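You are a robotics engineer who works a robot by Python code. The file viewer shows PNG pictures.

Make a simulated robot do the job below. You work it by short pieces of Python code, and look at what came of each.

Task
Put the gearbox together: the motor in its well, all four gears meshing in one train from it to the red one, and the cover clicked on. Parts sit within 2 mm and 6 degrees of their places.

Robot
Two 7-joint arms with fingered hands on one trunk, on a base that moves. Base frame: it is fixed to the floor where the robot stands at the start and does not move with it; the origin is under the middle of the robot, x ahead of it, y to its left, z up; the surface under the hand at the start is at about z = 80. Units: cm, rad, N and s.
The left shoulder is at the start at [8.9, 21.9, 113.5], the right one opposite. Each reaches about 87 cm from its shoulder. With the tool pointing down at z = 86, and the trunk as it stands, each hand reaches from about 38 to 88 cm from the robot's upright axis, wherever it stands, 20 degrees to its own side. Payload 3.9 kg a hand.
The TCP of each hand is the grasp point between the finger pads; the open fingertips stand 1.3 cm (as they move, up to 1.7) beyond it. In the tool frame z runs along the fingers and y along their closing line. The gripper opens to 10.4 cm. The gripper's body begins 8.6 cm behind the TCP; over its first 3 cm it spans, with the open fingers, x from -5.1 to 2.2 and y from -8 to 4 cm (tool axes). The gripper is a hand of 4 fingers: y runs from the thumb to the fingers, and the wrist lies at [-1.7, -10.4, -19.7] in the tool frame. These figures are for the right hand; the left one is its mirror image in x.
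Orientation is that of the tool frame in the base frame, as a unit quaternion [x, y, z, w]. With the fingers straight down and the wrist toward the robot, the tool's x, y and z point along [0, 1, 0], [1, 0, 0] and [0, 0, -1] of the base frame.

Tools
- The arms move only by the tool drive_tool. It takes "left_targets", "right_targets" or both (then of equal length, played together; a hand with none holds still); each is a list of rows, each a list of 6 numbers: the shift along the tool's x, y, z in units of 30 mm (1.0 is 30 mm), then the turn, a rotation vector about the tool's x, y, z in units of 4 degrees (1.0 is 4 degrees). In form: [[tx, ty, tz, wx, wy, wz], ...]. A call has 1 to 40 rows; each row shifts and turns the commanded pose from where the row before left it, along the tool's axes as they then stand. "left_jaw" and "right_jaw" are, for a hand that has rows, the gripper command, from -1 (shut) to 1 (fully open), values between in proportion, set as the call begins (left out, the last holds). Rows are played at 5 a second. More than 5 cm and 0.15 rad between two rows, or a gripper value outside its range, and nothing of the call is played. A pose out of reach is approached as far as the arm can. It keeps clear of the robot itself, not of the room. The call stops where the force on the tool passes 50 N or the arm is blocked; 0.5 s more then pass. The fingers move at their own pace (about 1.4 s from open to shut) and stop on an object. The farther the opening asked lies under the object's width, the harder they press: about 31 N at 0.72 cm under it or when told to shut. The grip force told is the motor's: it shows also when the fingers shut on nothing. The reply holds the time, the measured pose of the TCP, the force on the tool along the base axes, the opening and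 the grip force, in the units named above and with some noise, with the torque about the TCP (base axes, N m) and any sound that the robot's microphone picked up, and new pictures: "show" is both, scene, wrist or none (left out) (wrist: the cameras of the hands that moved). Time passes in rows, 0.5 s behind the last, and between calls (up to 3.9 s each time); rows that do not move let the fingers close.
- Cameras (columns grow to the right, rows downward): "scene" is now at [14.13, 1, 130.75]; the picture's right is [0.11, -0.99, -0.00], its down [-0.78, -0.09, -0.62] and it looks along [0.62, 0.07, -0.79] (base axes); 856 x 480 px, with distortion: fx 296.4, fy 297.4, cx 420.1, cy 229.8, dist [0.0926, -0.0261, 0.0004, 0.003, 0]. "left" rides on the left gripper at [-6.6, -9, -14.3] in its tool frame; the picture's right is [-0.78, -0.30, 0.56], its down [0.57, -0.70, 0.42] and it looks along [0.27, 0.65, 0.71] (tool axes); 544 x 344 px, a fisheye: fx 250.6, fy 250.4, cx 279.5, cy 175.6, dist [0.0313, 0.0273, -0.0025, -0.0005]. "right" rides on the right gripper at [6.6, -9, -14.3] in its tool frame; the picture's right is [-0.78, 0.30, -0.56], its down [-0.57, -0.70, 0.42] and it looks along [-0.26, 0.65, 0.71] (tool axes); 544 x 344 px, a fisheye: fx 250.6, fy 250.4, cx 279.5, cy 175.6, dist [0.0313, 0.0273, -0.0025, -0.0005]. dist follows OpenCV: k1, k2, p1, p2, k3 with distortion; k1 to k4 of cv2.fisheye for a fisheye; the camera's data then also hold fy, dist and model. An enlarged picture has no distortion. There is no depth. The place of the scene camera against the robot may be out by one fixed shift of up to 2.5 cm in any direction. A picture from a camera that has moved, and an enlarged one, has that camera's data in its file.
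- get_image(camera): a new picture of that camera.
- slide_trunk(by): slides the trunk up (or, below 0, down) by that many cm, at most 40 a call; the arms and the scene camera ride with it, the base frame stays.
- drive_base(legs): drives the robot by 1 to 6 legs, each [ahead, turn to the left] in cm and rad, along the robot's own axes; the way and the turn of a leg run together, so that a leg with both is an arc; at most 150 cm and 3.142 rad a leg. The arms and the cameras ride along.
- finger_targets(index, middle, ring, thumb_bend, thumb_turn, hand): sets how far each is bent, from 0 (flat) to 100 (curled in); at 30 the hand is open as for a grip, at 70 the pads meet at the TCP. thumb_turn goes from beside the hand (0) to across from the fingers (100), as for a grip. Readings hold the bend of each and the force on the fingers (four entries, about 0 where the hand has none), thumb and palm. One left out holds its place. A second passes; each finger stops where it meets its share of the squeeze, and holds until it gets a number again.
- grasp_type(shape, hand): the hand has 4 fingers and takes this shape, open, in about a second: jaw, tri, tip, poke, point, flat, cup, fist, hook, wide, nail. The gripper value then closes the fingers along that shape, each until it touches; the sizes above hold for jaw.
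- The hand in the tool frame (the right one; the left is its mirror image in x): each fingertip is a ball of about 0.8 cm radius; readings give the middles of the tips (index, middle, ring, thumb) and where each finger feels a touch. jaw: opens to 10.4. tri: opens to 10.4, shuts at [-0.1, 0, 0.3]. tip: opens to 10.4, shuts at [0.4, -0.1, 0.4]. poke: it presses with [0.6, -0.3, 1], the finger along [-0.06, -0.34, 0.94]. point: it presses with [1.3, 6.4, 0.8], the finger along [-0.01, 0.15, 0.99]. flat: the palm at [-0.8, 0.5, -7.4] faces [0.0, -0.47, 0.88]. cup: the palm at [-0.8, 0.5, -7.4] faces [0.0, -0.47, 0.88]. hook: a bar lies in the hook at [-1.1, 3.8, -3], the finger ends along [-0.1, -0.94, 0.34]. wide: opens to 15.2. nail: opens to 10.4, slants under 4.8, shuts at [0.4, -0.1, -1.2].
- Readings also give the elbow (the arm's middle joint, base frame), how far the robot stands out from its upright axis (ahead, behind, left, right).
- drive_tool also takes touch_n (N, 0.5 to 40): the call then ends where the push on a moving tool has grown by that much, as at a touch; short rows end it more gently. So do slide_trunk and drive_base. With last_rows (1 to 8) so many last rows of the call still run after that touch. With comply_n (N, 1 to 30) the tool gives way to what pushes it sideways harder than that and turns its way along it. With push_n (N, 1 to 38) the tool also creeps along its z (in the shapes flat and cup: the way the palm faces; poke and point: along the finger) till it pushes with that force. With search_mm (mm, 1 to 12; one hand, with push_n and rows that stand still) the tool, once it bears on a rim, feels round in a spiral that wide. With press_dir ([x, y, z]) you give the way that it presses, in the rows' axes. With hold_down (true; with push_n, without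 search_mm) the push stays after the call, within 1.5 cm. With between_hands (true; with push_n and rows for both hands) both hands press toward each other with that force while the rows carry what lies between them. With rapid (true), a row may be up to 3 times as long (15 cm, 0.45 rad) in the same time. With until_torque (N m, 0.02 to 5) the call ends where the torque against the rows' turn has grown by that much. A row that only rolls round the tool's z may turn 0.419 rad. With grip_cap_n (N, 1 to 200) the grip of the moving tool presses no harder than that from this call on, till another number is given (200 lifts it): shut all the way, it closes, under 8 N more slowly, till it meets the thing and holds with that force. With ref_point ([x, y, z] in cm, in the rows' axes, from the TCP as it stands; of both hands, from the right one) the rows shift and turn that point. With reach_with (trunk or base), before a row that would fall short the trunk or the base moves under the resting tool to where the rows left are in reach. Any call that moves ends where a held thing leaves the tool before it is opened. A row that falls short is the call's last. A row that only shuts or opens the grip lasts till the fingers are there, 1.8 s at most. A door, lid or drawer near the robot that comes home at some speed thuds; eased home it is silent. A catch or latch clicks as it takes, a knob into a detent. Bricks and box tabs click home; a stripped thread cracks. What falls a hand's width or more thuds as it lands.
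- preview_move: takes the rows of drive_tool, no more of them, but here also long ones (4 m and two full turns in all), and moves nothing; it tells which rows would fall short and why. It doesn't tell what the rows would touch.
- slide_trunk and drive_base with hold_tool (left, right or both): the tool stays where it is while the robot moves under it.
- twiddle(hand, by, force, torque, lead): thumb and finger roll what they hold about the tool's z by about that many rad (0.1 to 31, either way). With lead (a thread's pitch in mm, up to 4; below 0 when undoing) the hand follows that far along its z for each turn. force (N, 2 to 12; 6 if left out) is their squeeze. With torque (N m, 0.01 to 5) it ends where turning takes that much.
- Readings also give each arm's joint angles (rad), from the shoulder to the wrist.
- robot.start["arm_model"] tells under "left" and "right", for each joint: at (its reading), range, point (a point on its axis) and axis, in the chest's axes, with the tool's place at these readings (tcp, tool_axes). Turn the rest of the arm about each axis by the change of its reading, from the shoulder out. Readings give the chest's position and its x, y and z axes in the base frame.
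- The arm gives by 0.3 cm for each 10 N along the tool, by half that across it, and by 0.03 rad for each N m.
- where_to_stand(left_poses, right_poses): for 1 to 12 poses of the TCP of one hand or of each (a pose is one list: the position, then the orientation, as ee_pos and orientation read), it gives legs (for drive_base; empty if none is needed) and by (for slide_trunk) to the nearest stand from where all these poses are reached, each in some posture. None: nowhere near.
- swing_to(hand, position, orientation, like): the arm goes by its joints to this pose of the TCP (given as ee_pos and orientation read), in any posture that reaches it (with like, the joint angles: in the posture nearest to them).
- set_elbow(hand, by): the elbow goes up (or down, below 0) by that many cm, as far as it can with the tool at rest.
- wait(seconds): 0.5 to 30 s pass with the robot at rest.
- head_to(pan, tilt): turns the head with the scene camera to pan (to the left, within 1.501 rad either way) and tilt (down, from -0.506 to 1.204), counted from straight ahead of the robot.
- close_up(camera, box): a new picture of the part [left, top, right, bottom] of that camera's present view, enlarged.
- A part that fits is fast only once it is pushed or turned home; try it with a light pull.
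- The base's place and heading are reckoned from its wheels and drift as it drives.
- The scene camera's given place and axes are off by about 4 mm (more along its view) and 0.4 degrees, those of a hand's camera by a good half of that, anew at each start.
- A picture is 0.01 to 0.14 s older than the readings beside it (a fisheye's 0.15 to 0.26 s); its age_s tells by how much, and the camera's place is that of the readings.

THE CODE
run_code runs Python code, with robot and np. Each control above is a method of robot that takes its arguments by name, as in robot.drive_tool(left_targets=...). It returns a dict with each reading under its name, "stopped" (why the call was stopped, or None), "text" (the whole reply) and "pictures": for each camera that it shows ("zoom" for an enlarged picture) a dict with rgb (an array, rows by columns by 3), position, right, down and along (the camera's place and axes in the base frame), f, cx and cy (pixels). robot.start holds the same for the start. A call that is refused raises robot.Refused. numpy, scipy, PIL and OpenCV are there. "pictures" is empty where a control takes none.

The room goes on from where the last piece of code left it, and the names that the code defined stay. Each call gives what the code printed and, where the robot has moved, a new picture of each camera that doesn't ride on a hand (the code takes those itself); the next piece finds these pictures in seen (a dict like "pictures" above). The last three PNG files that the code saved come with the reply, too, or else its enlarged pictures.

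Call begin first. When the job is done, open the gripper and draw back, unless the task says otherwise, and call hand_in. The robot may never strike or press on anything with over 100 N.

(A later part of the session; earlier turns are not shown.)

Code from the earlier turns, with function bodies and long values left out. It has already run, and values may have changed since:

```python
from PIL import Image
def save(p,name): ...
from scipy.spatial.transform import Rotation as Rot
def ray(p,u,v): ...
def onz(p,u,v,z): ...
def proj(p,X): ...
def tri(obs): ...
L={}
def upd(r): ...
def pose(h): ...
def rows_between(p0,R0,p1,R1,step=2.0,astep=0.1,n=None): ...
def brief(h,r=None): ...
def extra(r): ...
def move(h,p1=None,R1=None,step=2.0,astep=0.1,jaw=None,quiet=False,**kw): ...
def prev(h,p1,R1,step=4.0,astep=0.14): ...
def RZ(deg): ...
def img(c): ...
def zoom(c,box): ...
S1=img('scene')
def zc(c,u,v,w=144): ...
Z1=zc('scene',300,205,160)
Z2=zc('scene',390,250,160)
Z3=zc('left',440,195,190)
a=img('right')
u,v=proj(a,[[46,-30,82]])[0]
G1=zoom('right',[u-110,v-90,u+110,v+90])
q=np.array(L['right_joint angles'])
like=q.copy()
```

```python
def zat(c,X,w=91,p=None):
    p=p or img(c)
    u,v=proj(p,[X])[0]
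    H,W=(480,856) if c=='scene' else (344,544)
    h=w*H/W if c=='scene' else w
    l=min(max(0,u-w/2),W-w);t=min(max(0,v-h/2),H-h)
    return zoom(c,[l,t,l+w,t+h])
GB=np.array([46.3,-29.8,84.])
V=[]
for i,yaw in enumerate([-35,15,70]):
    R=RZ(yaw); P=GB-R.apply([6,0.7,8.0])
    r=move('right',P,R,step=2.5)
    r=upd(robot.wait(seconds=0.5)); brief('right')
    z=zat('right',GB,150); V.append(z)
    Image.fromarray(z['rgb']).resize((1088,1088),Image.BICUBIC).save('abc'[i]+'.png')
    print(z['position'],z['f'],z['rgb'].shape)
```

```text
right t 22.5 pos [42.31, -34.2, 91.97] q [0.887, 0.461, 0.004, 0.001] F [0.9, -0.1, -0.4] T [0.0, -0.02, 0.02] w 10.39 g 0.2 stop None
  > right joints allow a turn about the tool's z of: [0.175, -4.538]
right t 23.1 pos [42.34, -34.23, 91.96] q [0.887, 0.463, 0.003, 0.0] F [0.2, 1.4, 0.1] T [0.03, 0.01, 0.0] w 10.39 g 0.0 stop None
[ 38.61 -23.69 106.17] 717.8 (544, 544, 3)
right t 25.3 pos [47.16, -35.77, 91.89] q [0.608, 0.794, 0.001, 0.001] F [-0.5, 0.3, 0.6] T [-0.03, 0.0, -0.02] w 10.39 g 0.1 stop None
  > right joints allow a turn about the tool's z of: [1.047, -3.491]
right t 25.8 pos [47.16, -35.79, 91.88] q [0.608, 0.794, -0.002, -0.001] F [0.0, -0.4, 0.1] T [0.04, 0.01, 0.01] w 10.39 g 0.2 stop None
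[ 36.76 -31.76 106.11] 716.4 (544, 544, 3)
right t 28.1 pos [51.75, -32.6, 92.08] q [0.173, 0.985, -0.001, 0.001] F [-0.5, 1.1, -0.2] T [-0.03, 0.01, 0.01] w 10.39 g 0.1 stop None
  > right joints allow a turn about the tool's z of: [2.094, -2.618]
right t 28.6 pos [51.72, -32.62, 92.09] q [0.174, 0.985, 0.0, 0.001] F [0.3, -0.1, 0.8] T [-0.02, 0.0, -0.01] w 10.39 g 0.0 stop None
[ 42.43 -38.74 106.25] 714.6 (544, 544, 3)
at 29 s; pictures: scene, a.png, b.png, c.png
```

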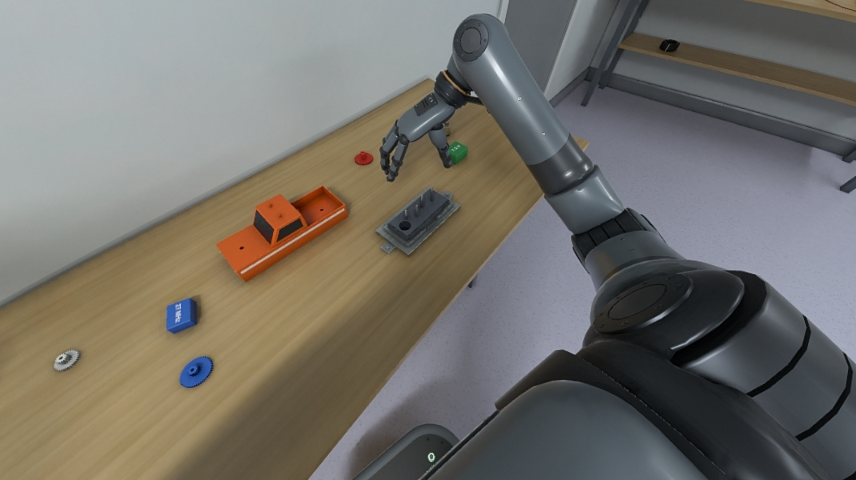

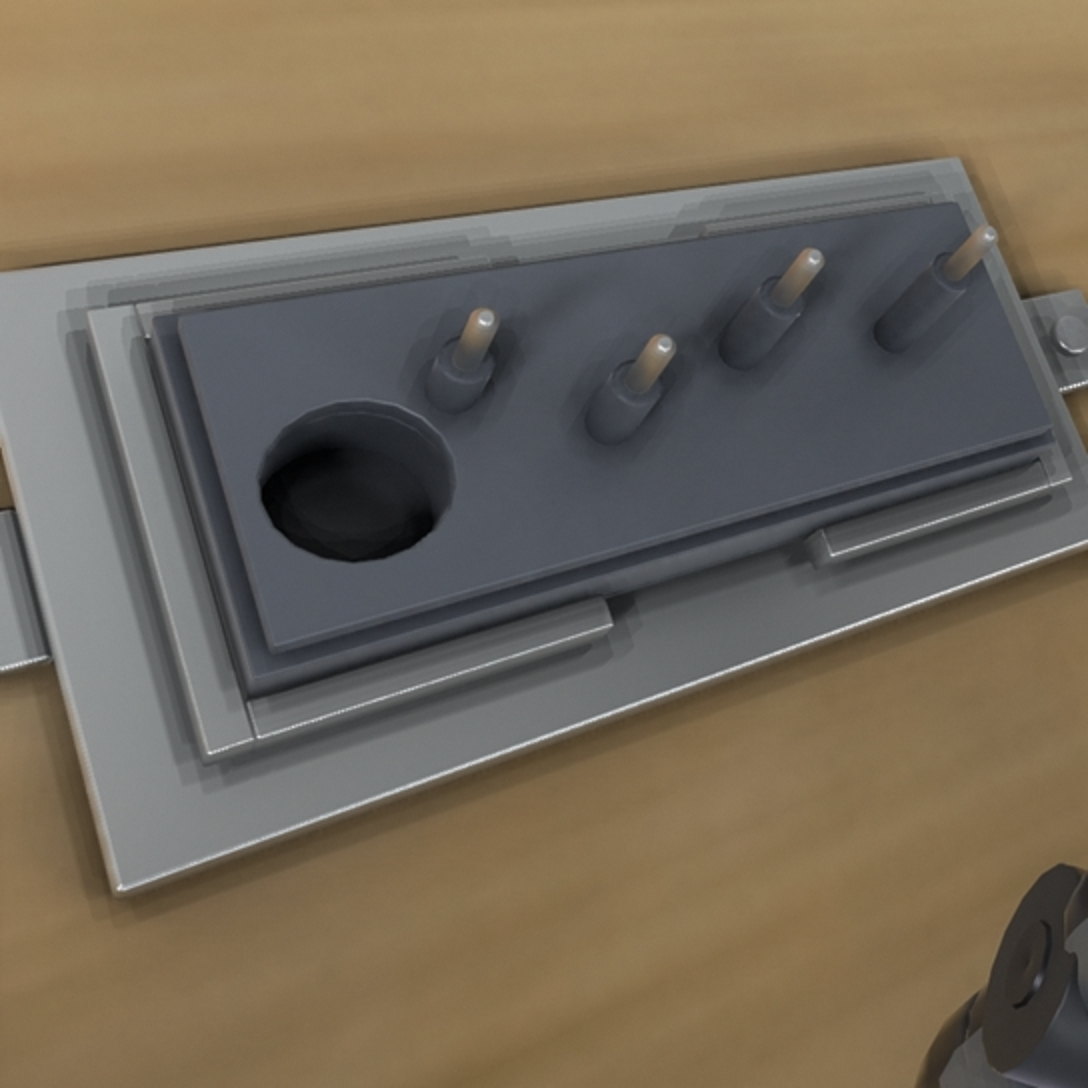

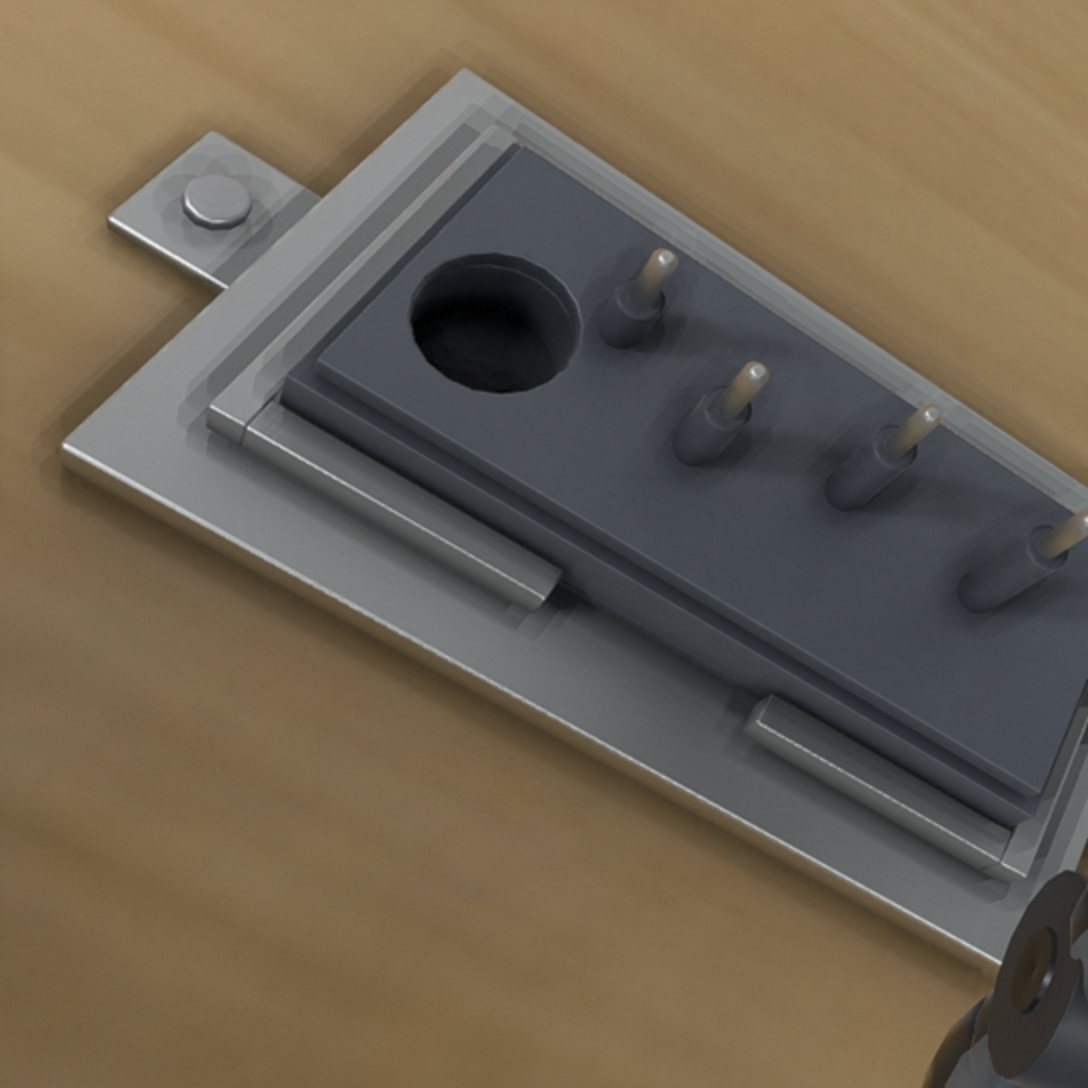

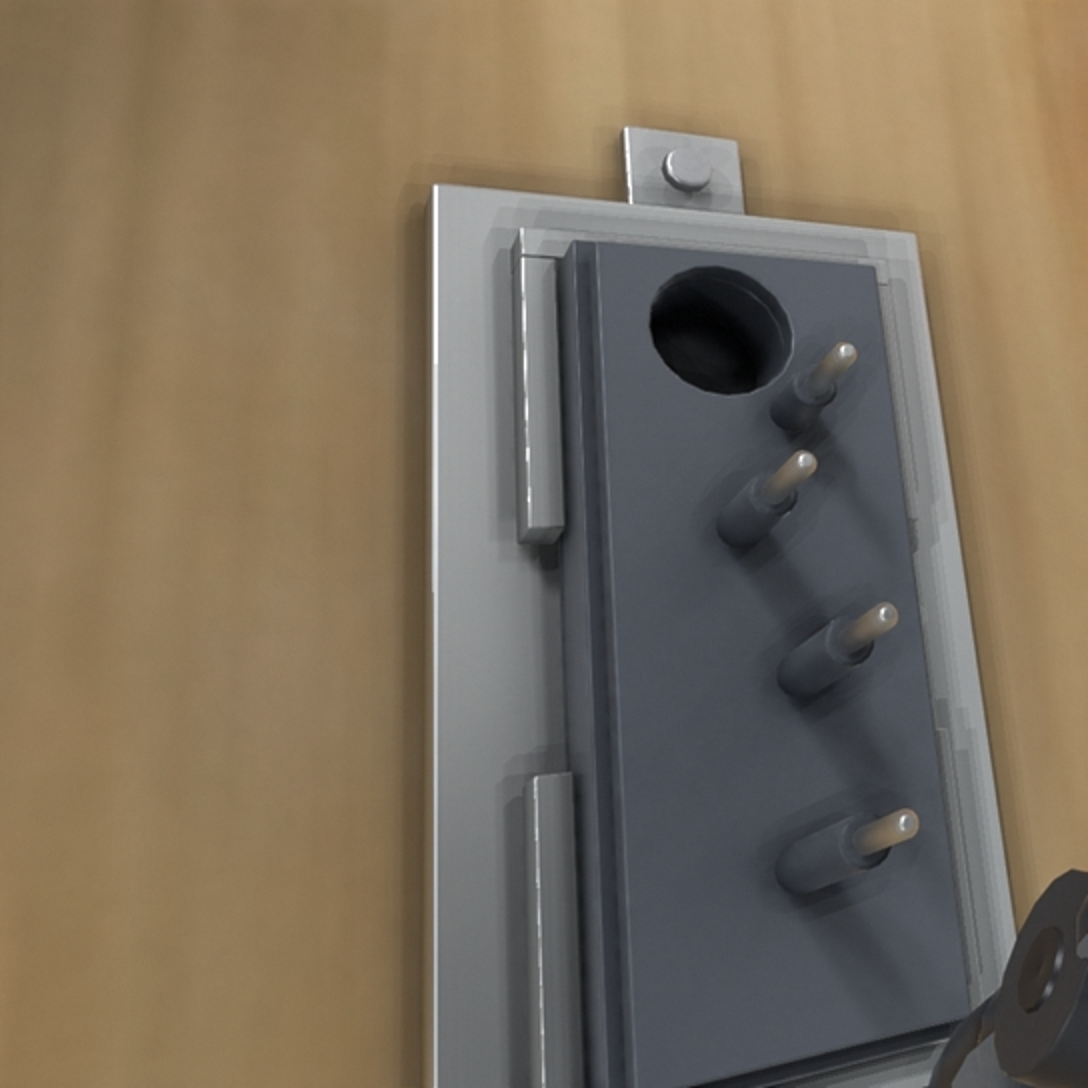

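```python
def s2(U,V_,k=2): return (U+0.5)/k-0.5,(V_+0.5)/k-0.5
pts=dict(p1=[(484,323),(664,262),(844,356)],p2=[(661,349),(755,375),(803,464)],p3=[(810,262),(929,417),(884,616)],p4=[(985,238),None,(904,824)],
 dNL=[(272,648),(319,360),(597,243)],dFL=[(180,318),(516,146),(875,266)],dNR=[(1052,430),(1036,792),None],dFR=[(957,202),None,(968,1018)],
 plate=[(118,889),(66,446),(436,186)],well=[(357,480),(497,323),(722,330)],
 ledgeNL=[(249,680),(287,377),(574,241)],
 c1=[(466,363),(641,300),(816,386)],c2=[(638,388),(725,412),(773,497)],c3=[(781,303),(895,447),(848,640)],c4=[(951,274),(1046,549),(865,841)])
X={}
for k,o in pts.items():
    X[k],res=tri([(V[i],*s2(*uv)) for i,uv in enumerate(o) if uv]); print(k,X[k],np.round(res,3))
ch=['well','p1','p2','p3','p4']
for a_,b_ in zip(ch,ch[1:]): print(a_,b_,np.linalg.norm((X[a_]-X[b_])[:2]))
```

```text
p1 [ 48.487 -27.367  85.875] [0.172 0.047 0.134]
p2 [ 47.979 -29.645  86.395] [0.177 0.053 0.139]
p3 [ 49.384 -31.879  86.899] [0.176 0.06  0.136]
p4 [ 49.862 -34.776  87.353] [0.153 0.153]
dNL [ 44.693 -25.18   83.299] [0.204 0.07  0.154]
dFL [ 49.525 -23.831  83.295] [0.176 0.034 0.179]
dNR [ 47.867 -37.799  83.652] [0.122 0.122]
dFR [ 52.989 -36.657  83.285] [0.109 0.109]
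plate [ 42.11  -23.72   81.083] [0.189 0.075 0.148]
well [ 47.051 -26.132  83.316] [0.165 0.057 0.131]
ledgeNL [ 44.391 -24.977  82.769] [0.19  0.08  0.153]
c1 [ 48.47  -27.365  84.563] [0.2   0.063 0.162]
c2 [ 47.972 -29.673  84.979] [0.196 0.034 0.172]
c3 [ 49.35  -31.877  85.565] [0.22  0.089 0.143]
c4 [ 49.868 -34.798  86.024] [0.171 0.051 0.14 ]
well p1 1.8941547319117815
p1 p2 2.333332201235799
p2 p3 2.6389589192891645
p3 p4 2.936249521080323
at 29 s; pictures: none, as the robot has not moved
```

```python
print(robot.where_to_stand(left_poses=[[48.5,-27.4,86]+list(RZ(-50).as_quat()),[49.4,-31.9,87]+list(RZ(-50).as_quat()),[46.9,58,81]+list(RZ(20).as_quat()),[58,47.7,83]+list(RZ(20).as_quat())],right_poses=[[70.2,-53.6,82]+list(RZ(-20).as_quat()),[73.2,-28.6,81]+list(RZ(0).as_quat()),[47,-26,85]+list(RZ(0).as_quat())])['text'])
GB=np.array([48.6,-30.5,85.])
Rs=[RZ(20)*Rot.from_euler('x',30,degrees=True), RZ(0)*Rot.from_euler('y',-30,degrees=True)]
for i,R in enumerate(Rs):
    P=GB-R.apply([6,0.7,11.0]); print(P, R.apply([0,0,1]), P+R.apply([6.6,-9,-14.3]), [ (P+R.apply(t)).round(1) for t in L['right_fingertips']])
```

```text
legs: [[0.0, -0.785], [10.61, 0.0], [0.0, 0.785]]
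by: -10.0
[ 55.251 -34.464  94.876] [-0.47  -0.171 -0.866] [ 52.388 -28.483 111.76 ] [array([ 59.5, -31.6,  91.7]), array([ 60.3, -33.7,  91.5]), array([ 61.3, -36. ,  91.8]), array([ 50.3, -36.3,  97.7])]
[ 47.9   -30.196  97.526] [ 0.    -0.5   -0.866] [ 38.9  -17.33 106.61] [array([ 53.8, -29.3,  96.7]), array([ 54. , -31.3,  97.7]), array([ 53.9, -33.2,  99.2]), array([ 41.9, -30.3,  97.4])]
at 29 s; pictures: scene
```

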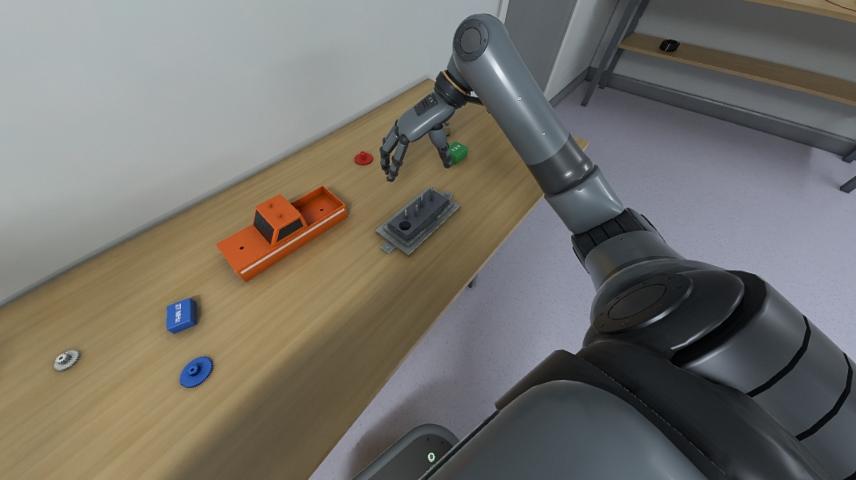

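```python
for nm,h,p,y in [('L pin1','left',[48.5,-27.4,86],-50),('L pin3','left',[49.4,-31.9,87],-50),('L pin3','left',[49.4,-31.9,87],-75),('L yellow','left',[46.9,58,81],20),('L cover','left',[58,47.7,83],20),('R motor','right',[70.2,-53.6,82],-20),('R red','right',[73.2,-28.6,81],0),('R blue','right',[41.7,15.9,81],50),('R white','right',[54.7,31.2,81],50)]:
    print(nm,y,robot.where_to_stand(**{h+'_poses':[p+[float(x) for x in RZ(y).as_quat()]]})['text'].replace('\n',' '))
for i,R in enumerate(Rs):
    P=GB-R.apply([6,0.7,11.0])
    r=move('right',P,R,step=2.5)
    r=upd(robot.wait(seconds=0.5)); brief('right')
    z=zat('right',GB,150); V.append(z)
    Image.fromarray(z['rgb']).resize((1088,1088),Image.BICUBIC).save('abc'[i]+'.png')
```

```text
L pin1 -50 legs: [[0.0, -1.571], [7.5, 0.0], [0.0, 1.571]] by: 0.0
L pin3 -50 legs: [[0.0, -0.785], [10.61, 0.0], [0.0, 0.785]] by: 0.0
L pin3 -75 legs: [[0.0, -0.785], [10.61, 0.0], [0.0, 0.785]] by: 0.0
L yellow 20 legs: [] by: 0.0
L cover 20 legs: [] by: 0.0
R motor -20 legs: [[0.0, -0.785], [10.61, 0.0], [0.0, 0.785]] by: 0.0
R red 0 legs: [[7.5, 0.0]] by: 0.0
R blue 50 legs: [] by: 0.0
R white 50 legs: [[0.0, 0.785], [10.61, 0.0], [0.0, -0.785]] by: 0.0
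right t 31.3 pos [55.35, -34.31, 94.78] q [0.554, 0.791, -0.212, -0.149] F [-0.2, -0.4, -0.7] T [0.0, 0.0, 0.04] w 10.39 g 0.1 stop None
  > right joints allow a turn about the tool's z of: [2.443, -1.222]
right t 31.8 pos [55.34, -34.31, 94.76] q [0.554, 0.792, -0.212, -0.148] F [0.0, -0.7, -0.2] T [-0.01, -0.01, 0.0] w 10.39 g 0.0 stop None
right t 33.9 pos [47.81, -30.17, 97.41] q [0.684, 0.683, -0.18, 0.181] F [0.1, 0.0, 0.2] T [0.01, 0.01, 0.01] w 10.39 g 0.1 stop None
  > right joints allow a turn about the tool's z of: [0.524, -4.189]
right t 34.4 pos [47.82, -30.17, 97.42] q [0.684, 0.683, -0.18, 0.18] F [-0.3, -0.5, 0.4] T [-0.01, -0.03, -0.06] w 10.39 g 0.2 stop None
at 34 s; pictures: scene, a.png, b.png
```

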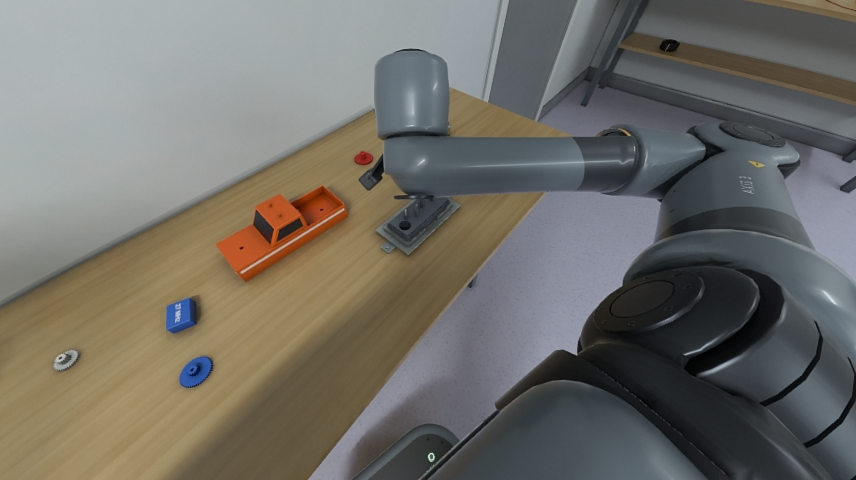

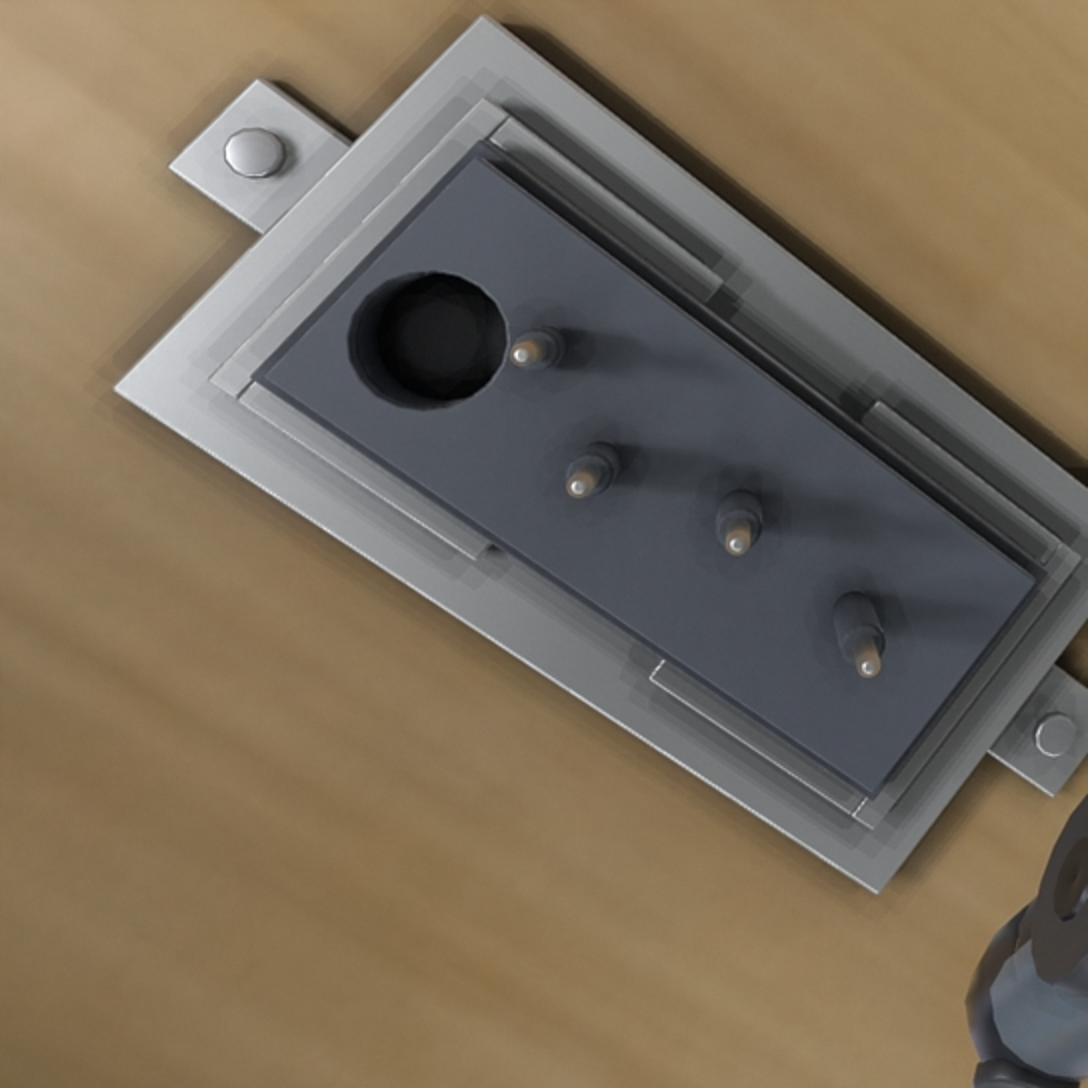

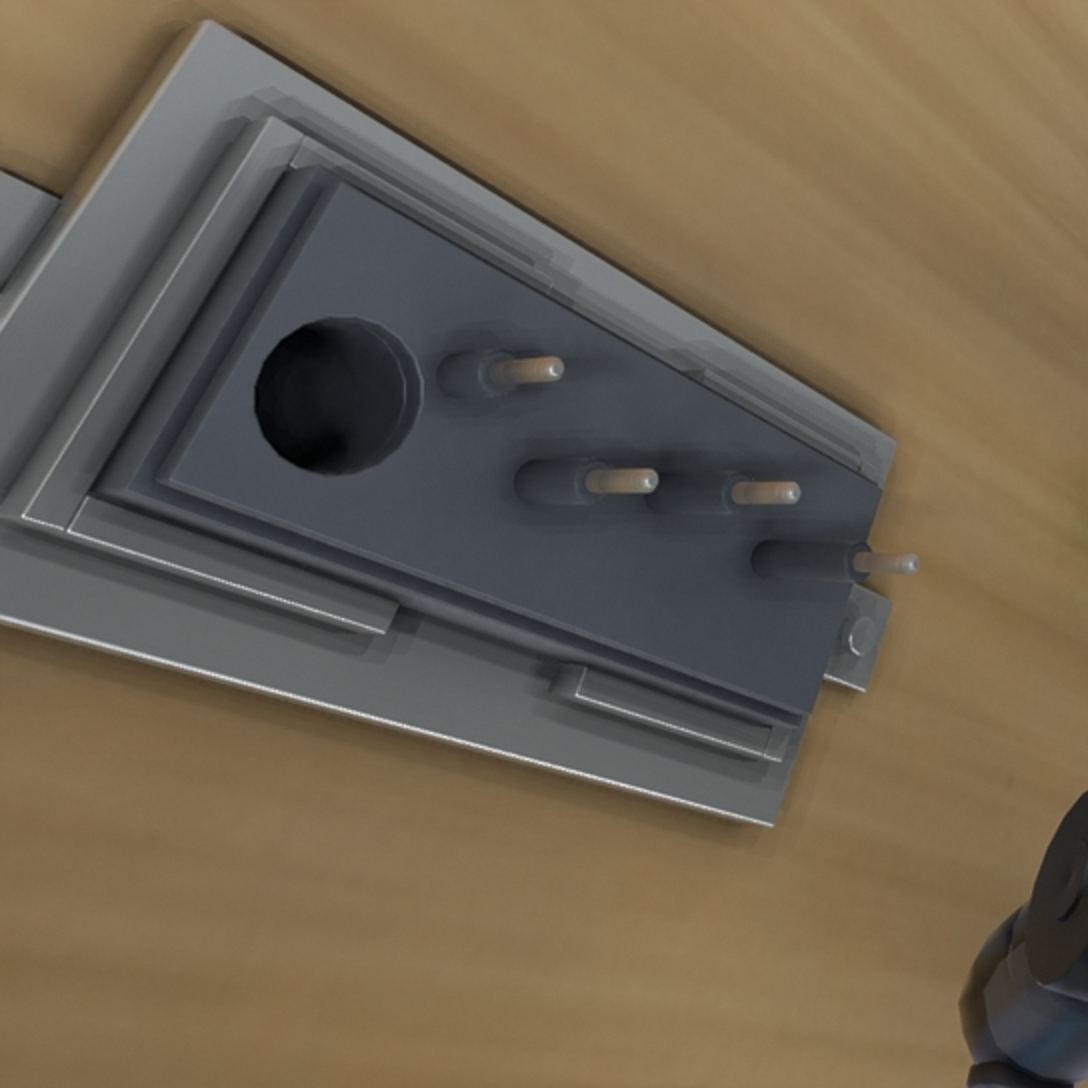

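```python
from scipy.optimize import least_squares
add=dict(p1=[(523,354),(552,369)],p2=[(579,486),(645,481)],p3=[(737,543),(789,492)],p4=[(868,665),(909,564)],
 dNL=[(262,383),(166,481)],dFL=[(479,155),(340,180)],dNR=[(876,791),(808,712)],dFR=[(1033,581),(881,488)],
 plate=[(116,388),None],well=[(428,340),(339,395)],ledgeNL=[None,None],c1=[None,(503,372)],c2=[None,(595,481)],c3=[None,None],c4=[None,(861,562)])
pts5={k:pts[k]+add[k] for k in pts}
pts5['plateFL']=[None,(466,69),(915,234),(485,15),(207,20)]
pts5['plateNR']=[None,None,None,(877,890),(773,825)]
pts5['dNR'][0]=(1052,430)
def corr(p,cal,dv=None):
    M=np.array([p['right'],p['down'],p['along']],float).T
    U_,_,Vt=np.linalg.svd(M);M=U_@Vt
    q=dict(p); pos=np.array(p['position'])+M@cal[:3]; M2=M@Rot.from_rotvec(cal[3:6]).as_matrix()
    if dv is not None:
        pos=pos+dv[:3]; M2=Rot.from_rotvec(dv[3:]).as_matrix()@M2
    q['position']=pos;q['right'],q['down'],q['along']=M2.T
    return q
def BA(views,obs,X0,sp=0.03,sr=0.002,spx=0.8):
    keys=list(obs);n=len(views)
    def f(x):
        cal=x[:6];dv=x[6:6+6*n].reshape(n,6);P=x[6+6*n:].reshape(-1,3)
        res=[cal[:3]/0.25,cal[3:]/0.005,(dv[:,:3]/sp).ravel(),(dv[:,3:]/sr).ravel()]
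        vs=[corr(v,cal,d) for v,d in zip(views,dv)]
        for k,Pk in zip(keys,P):
            for i,uv in enumerate(obs[k]):
                if uv: res.append((proj(vs[i],Pk)[0]-s2(*uv))/spx)
        return np.concatenate(res)
    x0=np.r_[np.zeros(6+6*n),np.concatenate([tri([(views[i],*s2(*uv)) for i,uv in enumerate(obs[k]) if uv])[0] for k in keys])]
    s=least_squares(f,x0,loss='soft_l1',x_scale='jac')
    cov=np.linalg.inv(s.jac.T@s.jac)
    print('cal',s.x[:3],np.degrees(s.x[3:6]),'sd',np.sqrt(np.diag(cov))[:3],np.degrees(np.sqrt(np.diag(cov))[3:6]))
    print('dv',s.x[6:6+6*n].reshape(n,6)); print('rms px',np.sqrt(np.mean(s.fun[6+6*n:]**2))*spx)
    return s.x[:6],dict(zip(keys,s.x[6+6*n:].reshape(-1,3)))
CAL={}
CAL['right'],X=BA(V,pts5,None)
for k in X: print(k,X[k])
for a_,b_ in zip(ch,ch[1:]): print(a_,b_,np.linalg.norm((X[a_]-X[b_])[:2]))
print(np.linalg.norm(X['dNL']-X['dFL']),np.linalg.norm(X['dNL']-X['dNR']),np.linalg.norm(X['dFL']-X['dFR']))
```

```text
cal [-0.042 -0.157 -0.259] [-0.128 -0.172  0.063] sd [0.138 0.094 0.256] [0.201 0.176 0.198]
dv [[ 0.007 -0.005  0.007 -0.    -0.001  0.001]
 [-0.01   0.001  0.01  -0.001  0.001 -0.001]
 [ 0.009  0.001 -0.003 -0.    -0.001 -0.   ]
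 [ 0.009  0.018  0.001  0.003 -0.002 -0.001]
 [-0.017 -0.013 -0.014  0.     0.004 -0.002]]
rms px 0.6609790471886215
p1 [ 48.506 -27.162  85.741]
p2 [ 47.995 -29.473  86.239]
p3 [ 49.435 -31.745  86.728]
p4 [ 49.928 -34.71   87.214]
dNL [ 44.617 -24.943  83.162]
dFL [ 49.602 -23.588  83.093]
dNR [ 48.158 -37.946  83.002]
dFR [ 53.103 -36.629  83.   ]
plate [ 42.021 -23.446  80.836]
well [ 47.031 -25.908  83.142]
ledgeNL [ 44.343 -24.729  82.559]
c1 [ 48.494 -27.16   84.403]
c2 [ 47.992 -29.508  84.818]
c3 [ 49.401 -31.744  85.374]
c4 [ 49.919 -34.724  85.856]
plateFL [ 51.095 -20.977  80.829]
plateNR [ 46.629 -40.47   80.863]
well p1 1.9358784603204682
p1 p2 2.367558917618344
p2 p3 2.6889788209980514
p3 p4 3.0058323398379465
5.166987568808769 13.47681995684783 13.50304590279238
at 34 s; pictures: none, as the robot has not moved
```

```python
r=move('right',[47,-38,105],RZ(0),step=3)
r=upd(robot.head_to(pan=0.0,tilt=1.2))
S2=r['pictures']['scene']
print(onz(S1,90,404,80),onz(S1,430,437,80),onz(S1,830,478,80))
print(L['chest position'],L['trunk travel left (down, up)'],L['stands out'],L['robot x, y, heading'])
```

```text
right t 35.9 pos [46.96, -38.22, 105.26] q [0.706, 0.708, -0.002, 0.003] F [0.1, -0.1, 0.0] T [0.05, 0.03, 0.03] w 10.39 g 0.0 stop None
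  > right joints allow a turn about the tool's z of: [1.222, -2.094]
[ 8.453 52.26  80.   ] [20.78   4.336 80.   ] [ 34.889 -43.903  80.   ]
[-0.02, 0.08, 112.56] [-57.5, 36.5] [54.7, 23.5, 62.4, 57.2] [-0.03, 0.1, 0.003]
at 37 s; pictures: scene
```

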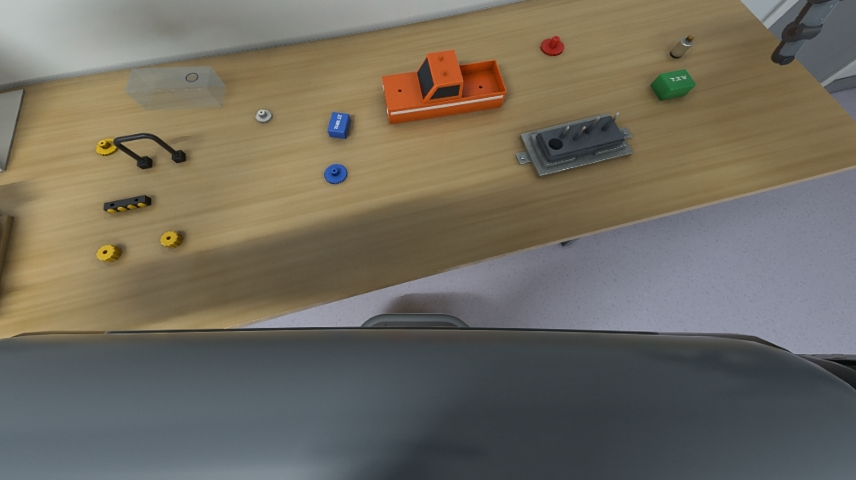

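```python
prev('right',[70.2,-53.6,83],RZ(-25))
prev('right',[73.2,-28.6,81.5],RZ(0))
r=move('right',[50,-52,105],RZ(-10),step=3)
def prevpath(h,wps):
    p0,R0=pose(h);rows=[]
    for p1,R1 in wps:
        p1=np.array(p1,float);rows+=rows_between(p0,R0,p1,R1,12,0.4);p0,R0=p1,R1
    r=robot.preview_move(**{h+'_targets':rows});print(len(rows),r['text']);return r
prevpath('left',[([55,10,100],RZ(-20)),([49.4,-31.7,95],RZ(-55)),([49.4,-31.7,86.5],RZ(-55))])
```

```text
every row is in reach
right fingertips at the last pose, as now bent (base frame): [[76.0, -54.9, 82.5], [75.1, -57.0, 82.4], [74.1, -59.2, 82.8], [64.7, -50.9, 82.8]]
every row is in reach
right fingertips at the last pose, as now bent (base frame): [[79.0, -27.2, 81.0], [79.1, -29.5, 80.9], [79.1, -31.9, 81.3], [67.1, -28.4, 81.3]]
right t 38.8 pos [49.96, -51.86, 104.96] q [0.766, 0.643, 0.0, -0.004] F [0.2, 0.6, 0.4] T [0.02, 0.0, 0.0] w 10.39 g 0.1 stop None
  > right joints allow a turn about the tool's z of: [1.396, -1.745]
10 every row is in reach
left fingertips at the last pose, as now bent (base frame): [[51.8, -37.3, 86.3], [53.8, -36.0, 86.2], [55.7, -34.7, 86.6], [46.0, -26.9, 86.5]]
at 39 s; pictures: scene
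```

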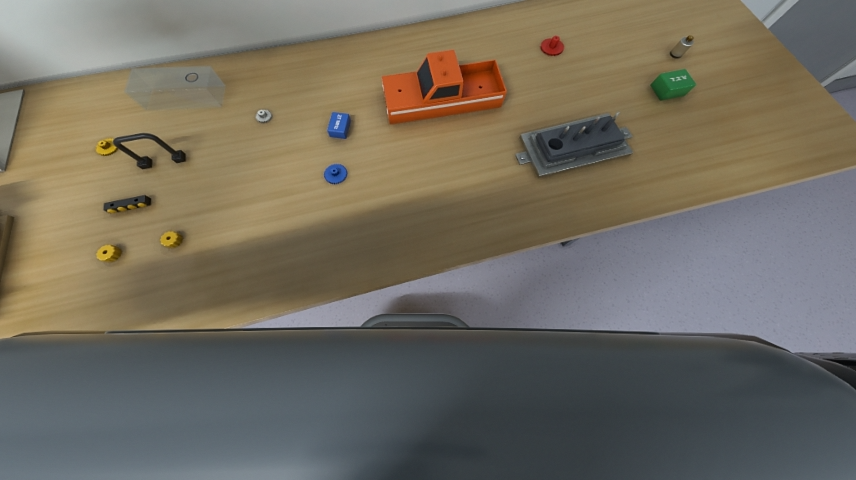

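```python
r=upd(robot.grasp_type(shape='tip',hand='right')); print(L['right_fingertips'],L['right_bend'])
r=upd(robot.head_to(pan=-0.6,tilt=0.8))
def cz(c,X,w=91):
    z=zat(c,X,w); return corr(z,CAL[c]) if c in CAL else z
def big(z,name,k=2):
    im=Image.fromarray(z['rgb']); im.resize((im.width*k,im.height*k),Image.BICUBIC).save(name)
M0=np.array([70.2,-53.6,81.5])
VM=[]
for i,(yaw,off) in enumerate([(-50,[4,3,9.]),(10,[2,3.,9])]):
    R=RZ(yaw); P=M0-R.apply(off)
    r=move('right',P,R,step=2.5)
    r=upd(robot.wait(seconds=0.5))
    z=cz('right',M0); VM.append(z); big(z,'ab'[i]+'.png')
save(img('right'),'c.png')
```

```text
[[1.24, 5.86, 0.28], [-1.1, -0.3, -3.98], [-3.03, -0.73, -5.12], [-0.02, -5.99, 0.15]] [32.0, 90.0, 93.0, 30.0, 98.0]
right t 43.4 pos [65.22, -54.1, 90.44] q [0.94, 0.342, 0.0, 0.001] F [-0.2, 0.1, -0.8] T [-0.03, -0.01, 0.01] w 9.81 g 0.0 stop None
  > right joints allow a turn about the tool's z of: [1.047, -1.571]
right t 46.5 pos [67.65, -55.96, 90.53] q [0.644, 0.765, -0.001, 0.0] F [-0.4, 0.0, 0.7] T [-0.02, 0.04, -0.03] w 9.81 g 0.0 stop None
  > right joints allow a turn about the tool's z of: [1.92, -0.175]
at 47 s; pictures: scene, a.png, b.png, c.png
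```

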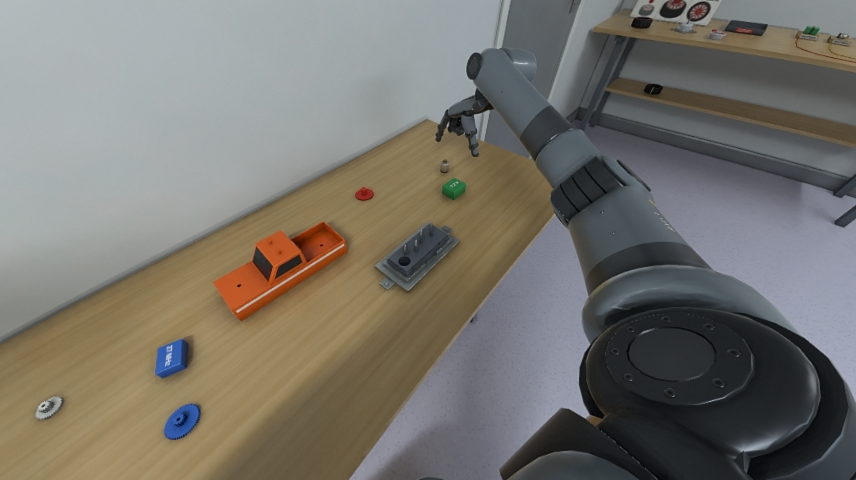

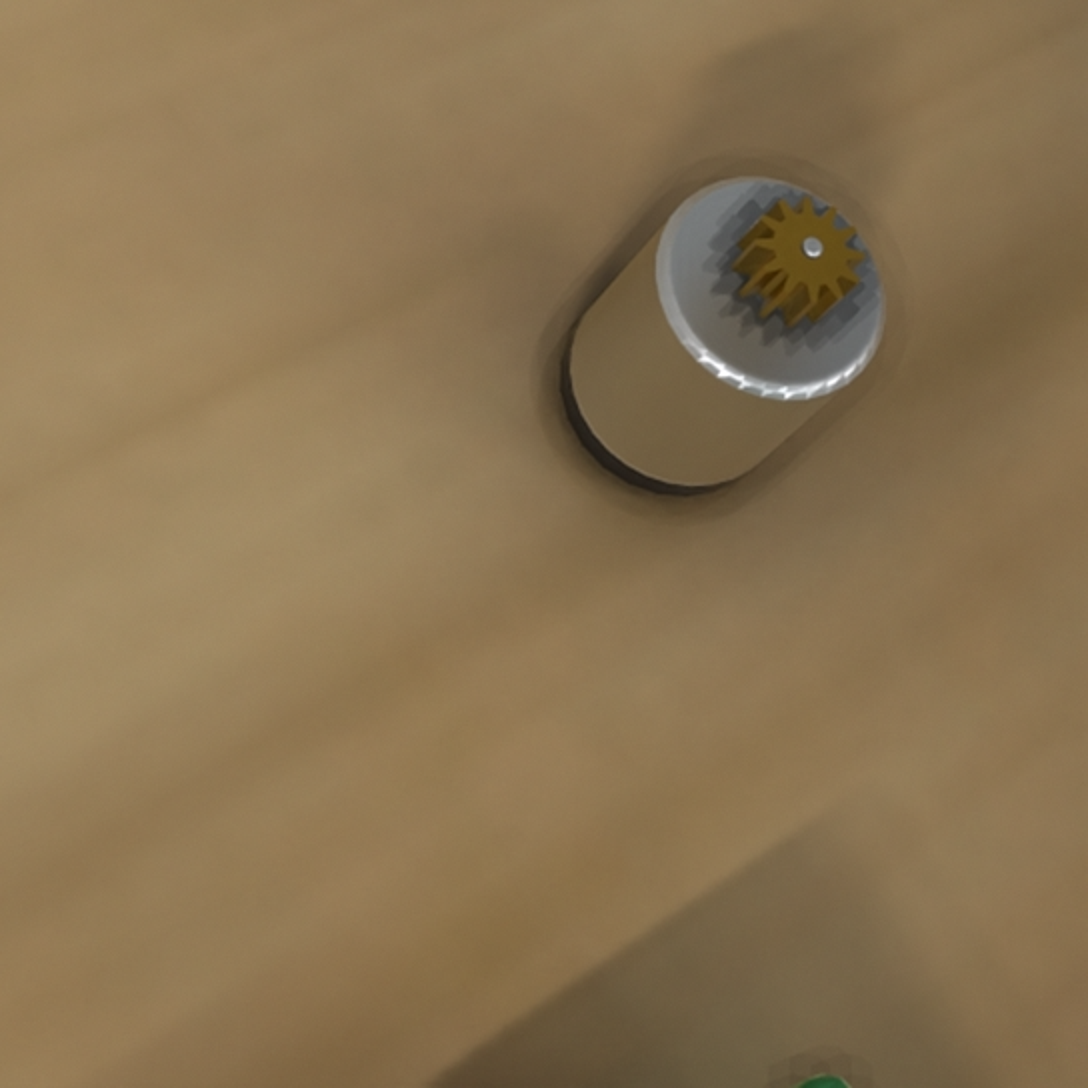

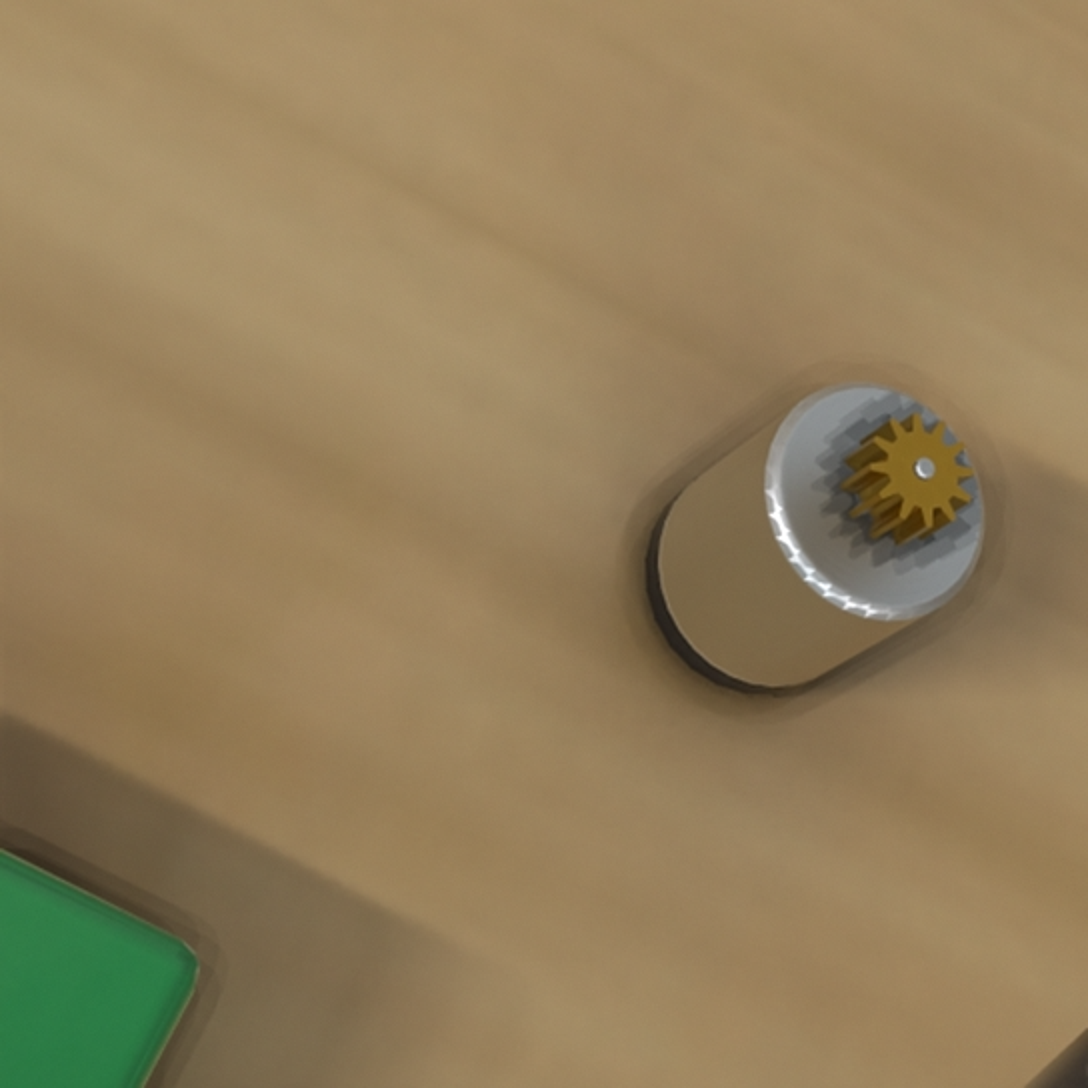

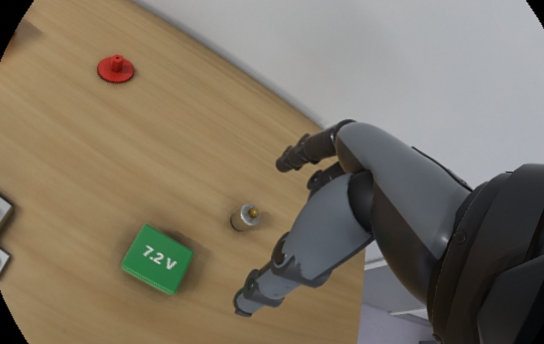

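```python
Mtip,res=tri([(VM[0],*s2(813,246)),(VM[1],*s2(925,467))]);print(Mtip,res)
Mtop,res=tri([(VM[0],*s2(772,289)),(VM[1],*s2(875,502))]);print(Mtop,res)
def fitcirc(obs,z0,c0,r0,fixz=False,fixc=False):
    # obs: list of (view,[(U,V)..]) on one horizontal circle
    def f(x):
        c=c0[:2] if fixc else x[:2]; z=z0 if fixz else x[2]
        return np.array([np.linalg.norm(onz(v,*s2(*uv),z)[:2]-c)-x[3] for v,l in obs for uv in l])
    s=least_squares(f,np.r_[c0[:2],z0,r0]); return s.x,np.abs(s.fun).max()
print('bottom',fitcirc([(VM[0],[(560,375),(578,430),(620,474),(680,494)]),(VM[1],[(646,570),(660,620),(700,672),(765,694)])],80.2,Mtip,1.0,fixc=True))
print('top',fitcirc([(VM[0],[(657,262),(690,355),(790,400),(885,310),(750,177)]),(VM[1],[(765,478),(800,568),(890,620),(985,520),(860,384)])],82.6,Mtip,1.0))
print('pinion',fitcirc([(VM[0],[(864,257),(858,280),(756,236),(806,197),(821,300)]),(VM[1],[(975,472),(870,470),(919,414),(929,529)])],83.3,Mtip,.55))
print('well',fitcirc([(corr(V[3],CAL['right']),[(347,340),(428,271),(509,340),(428,409)]),(corr(V[1],CAL['right']),[(411,322),(490,253),(582,325),(503,393)]),(corr(V[0],CAL['right']),[(259,485),(357,399),(456,480),(357,561)])],83.1,X['well'],1.1))
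```

```text
[ 71.662 -55.363  83.762] [0.06759987832748186, 0.06759987832748077]
[ 71.663 -55.384  82.736] [0.06223077662478085, 0.06223077662478087]
bottom (array([ 71.662, 307.545,  80.168,   1.185]), np.float64(0.08089813501964205))
top (array([ 71.662, -55.382,  82.797,   1.175]), np.float64(0.07618212224638743))
pinion (array([ 71.69 , -55.404,  83.628,   0.556]), np.float64(0.08262415465815914))
well (array([ 47.016, -25.964,  83.306,   1.26 ]), np.float64(0.06500380365345526))
at 47 s; pictures: none, as the robot has not moved
```

```python
def jaw(h,j,n=1,**kw):
    r=upd(robot.drive_tool(**{h+'_targets':[[0]*6]*n,h+'_jaw':j},**kw)); return r
def jw(w): return 2*w/10.4-1
TIPS={}
for shp in ['tri','tip','nail']:
    r=upd(robot.grasp_type(shape=shp,hand='right'))
    print(shp)
    for w in [5,3.5,2.4,1.3,0]:
        r=jaw('right',jw(w),grip_cap_n=12)
        print(w,L['right_gripper_width'],L['right_grasp_force'],L['right_fingertips'])
        TIPS[shp,w]=L['right_fingertips']
        if w==1.3:
            p=img('right');P,R=pose('right');u,v=proj(p,[P])[0]
            z=zoom('right',[u-50,v-50,u+50,v+50]);save(z,{'tri':'a','tip':'b','nail':'c'}[shp]+'.png')
```

```text
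tri
5 4.93 0.0 [[0.98, 3.29, 0.38], [-1.12, 3.33, 0.36], [-3.09, -0.69, -5.39], [0.05, -3.3, 0.24]]
3.5 3.29 0.1 [[0.88, 2.46, 0.39], [-1.15, 2.5, 0.4], [-3.09, -0.69, -5.39], [0.01, -2.51, 0.23]]
2.4 2.42 0.1 [[0.79, 1.85, 0.26], [-1.13, 1.91, 0.3], [-3.01, -0.67, -5.48], [0.04, -1.83, 0.22]]
1.3 1.4 0.1 [[0.85, 1.23, 0.28], [-1.1, 1.35, 0.29], [-3.01, -0.67, -5.48], [-0.03, -1.23, 0.22]]
0 0.0 11.8 [[0.75, 0.52, 0.55], [-1.05, 0.38, 0.27], [-3.1, -0.69, -5.54], [0.03, -0.53, 0.27]]
tip
5 4.85 0.0 [[1.0, 3.01, 0.45], [-1.05, -0.24, -4.56], [-2.99, -0.66, -5.48], [0.04, -3.38, 0.28]]
3.5 3.55 0.1 [[0.88, 2.35, 0.41], [-1.08, -0.33, -4.65], [-2.99, -0.66, -5.48], [0.0, -2.6, 0.25]]
2.4 2.13 0.1 [[0.85, 1.76, 0.43], [-1.08, -0.33, -4.65], [-2.99, -0.66, -5.48], [0.01, -1.99, 0.33]]
1.3 1.13 0.1 [[0.7, 1.25, 0.37], [-1.08, -0.33, -4.65], [-2.99, -0.66, -5.48], [-0.04, -1.51, 0.25]]
0 0.0 11.9 [[0.74, 0.31, 0.38], [-1.08, -0.33, -4.65], [-2.99, -0.66, -5.48], [-0.15, -0.7, 0.34]]
nail
5 3.96 6.2 [[0.87, 2.56, -0.92], [-1.13, -0.27, -4.92], [-3.03, -0.66, -5.66], [0.09, -2.74, -1.1]]
3.5 3.39 0.0 [[0.9, 2.37, -1.22], [-1.05, -0.43, -4.66], [-3.08, -0.67, -5.37], [0.07, -2.66, -1.31]]
2.4 2.38 0.1 [[0.89, 1.86, -1.21], [-1.05, -0.43, -4.66], [-3.08, -0.67, -5.37], [0.06, -2.05, -1.33]]
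1.3 1.31 0.1 [[0.74, 1.26, -1.23], [-1.12, -0.39, -4.48], [-3.08, -0.67, -5.37], [0.15, -1.49, -1.37]]
0 0.0 11.7 [[0.7, 0.43, -1.13], [-1.08, -0.41, -4.7], [-3.08, -0.67, -5.37], [0.09, -0.78, -1.31]]
at 69 s; pictures: scene, a.png, b.png, c.png
```

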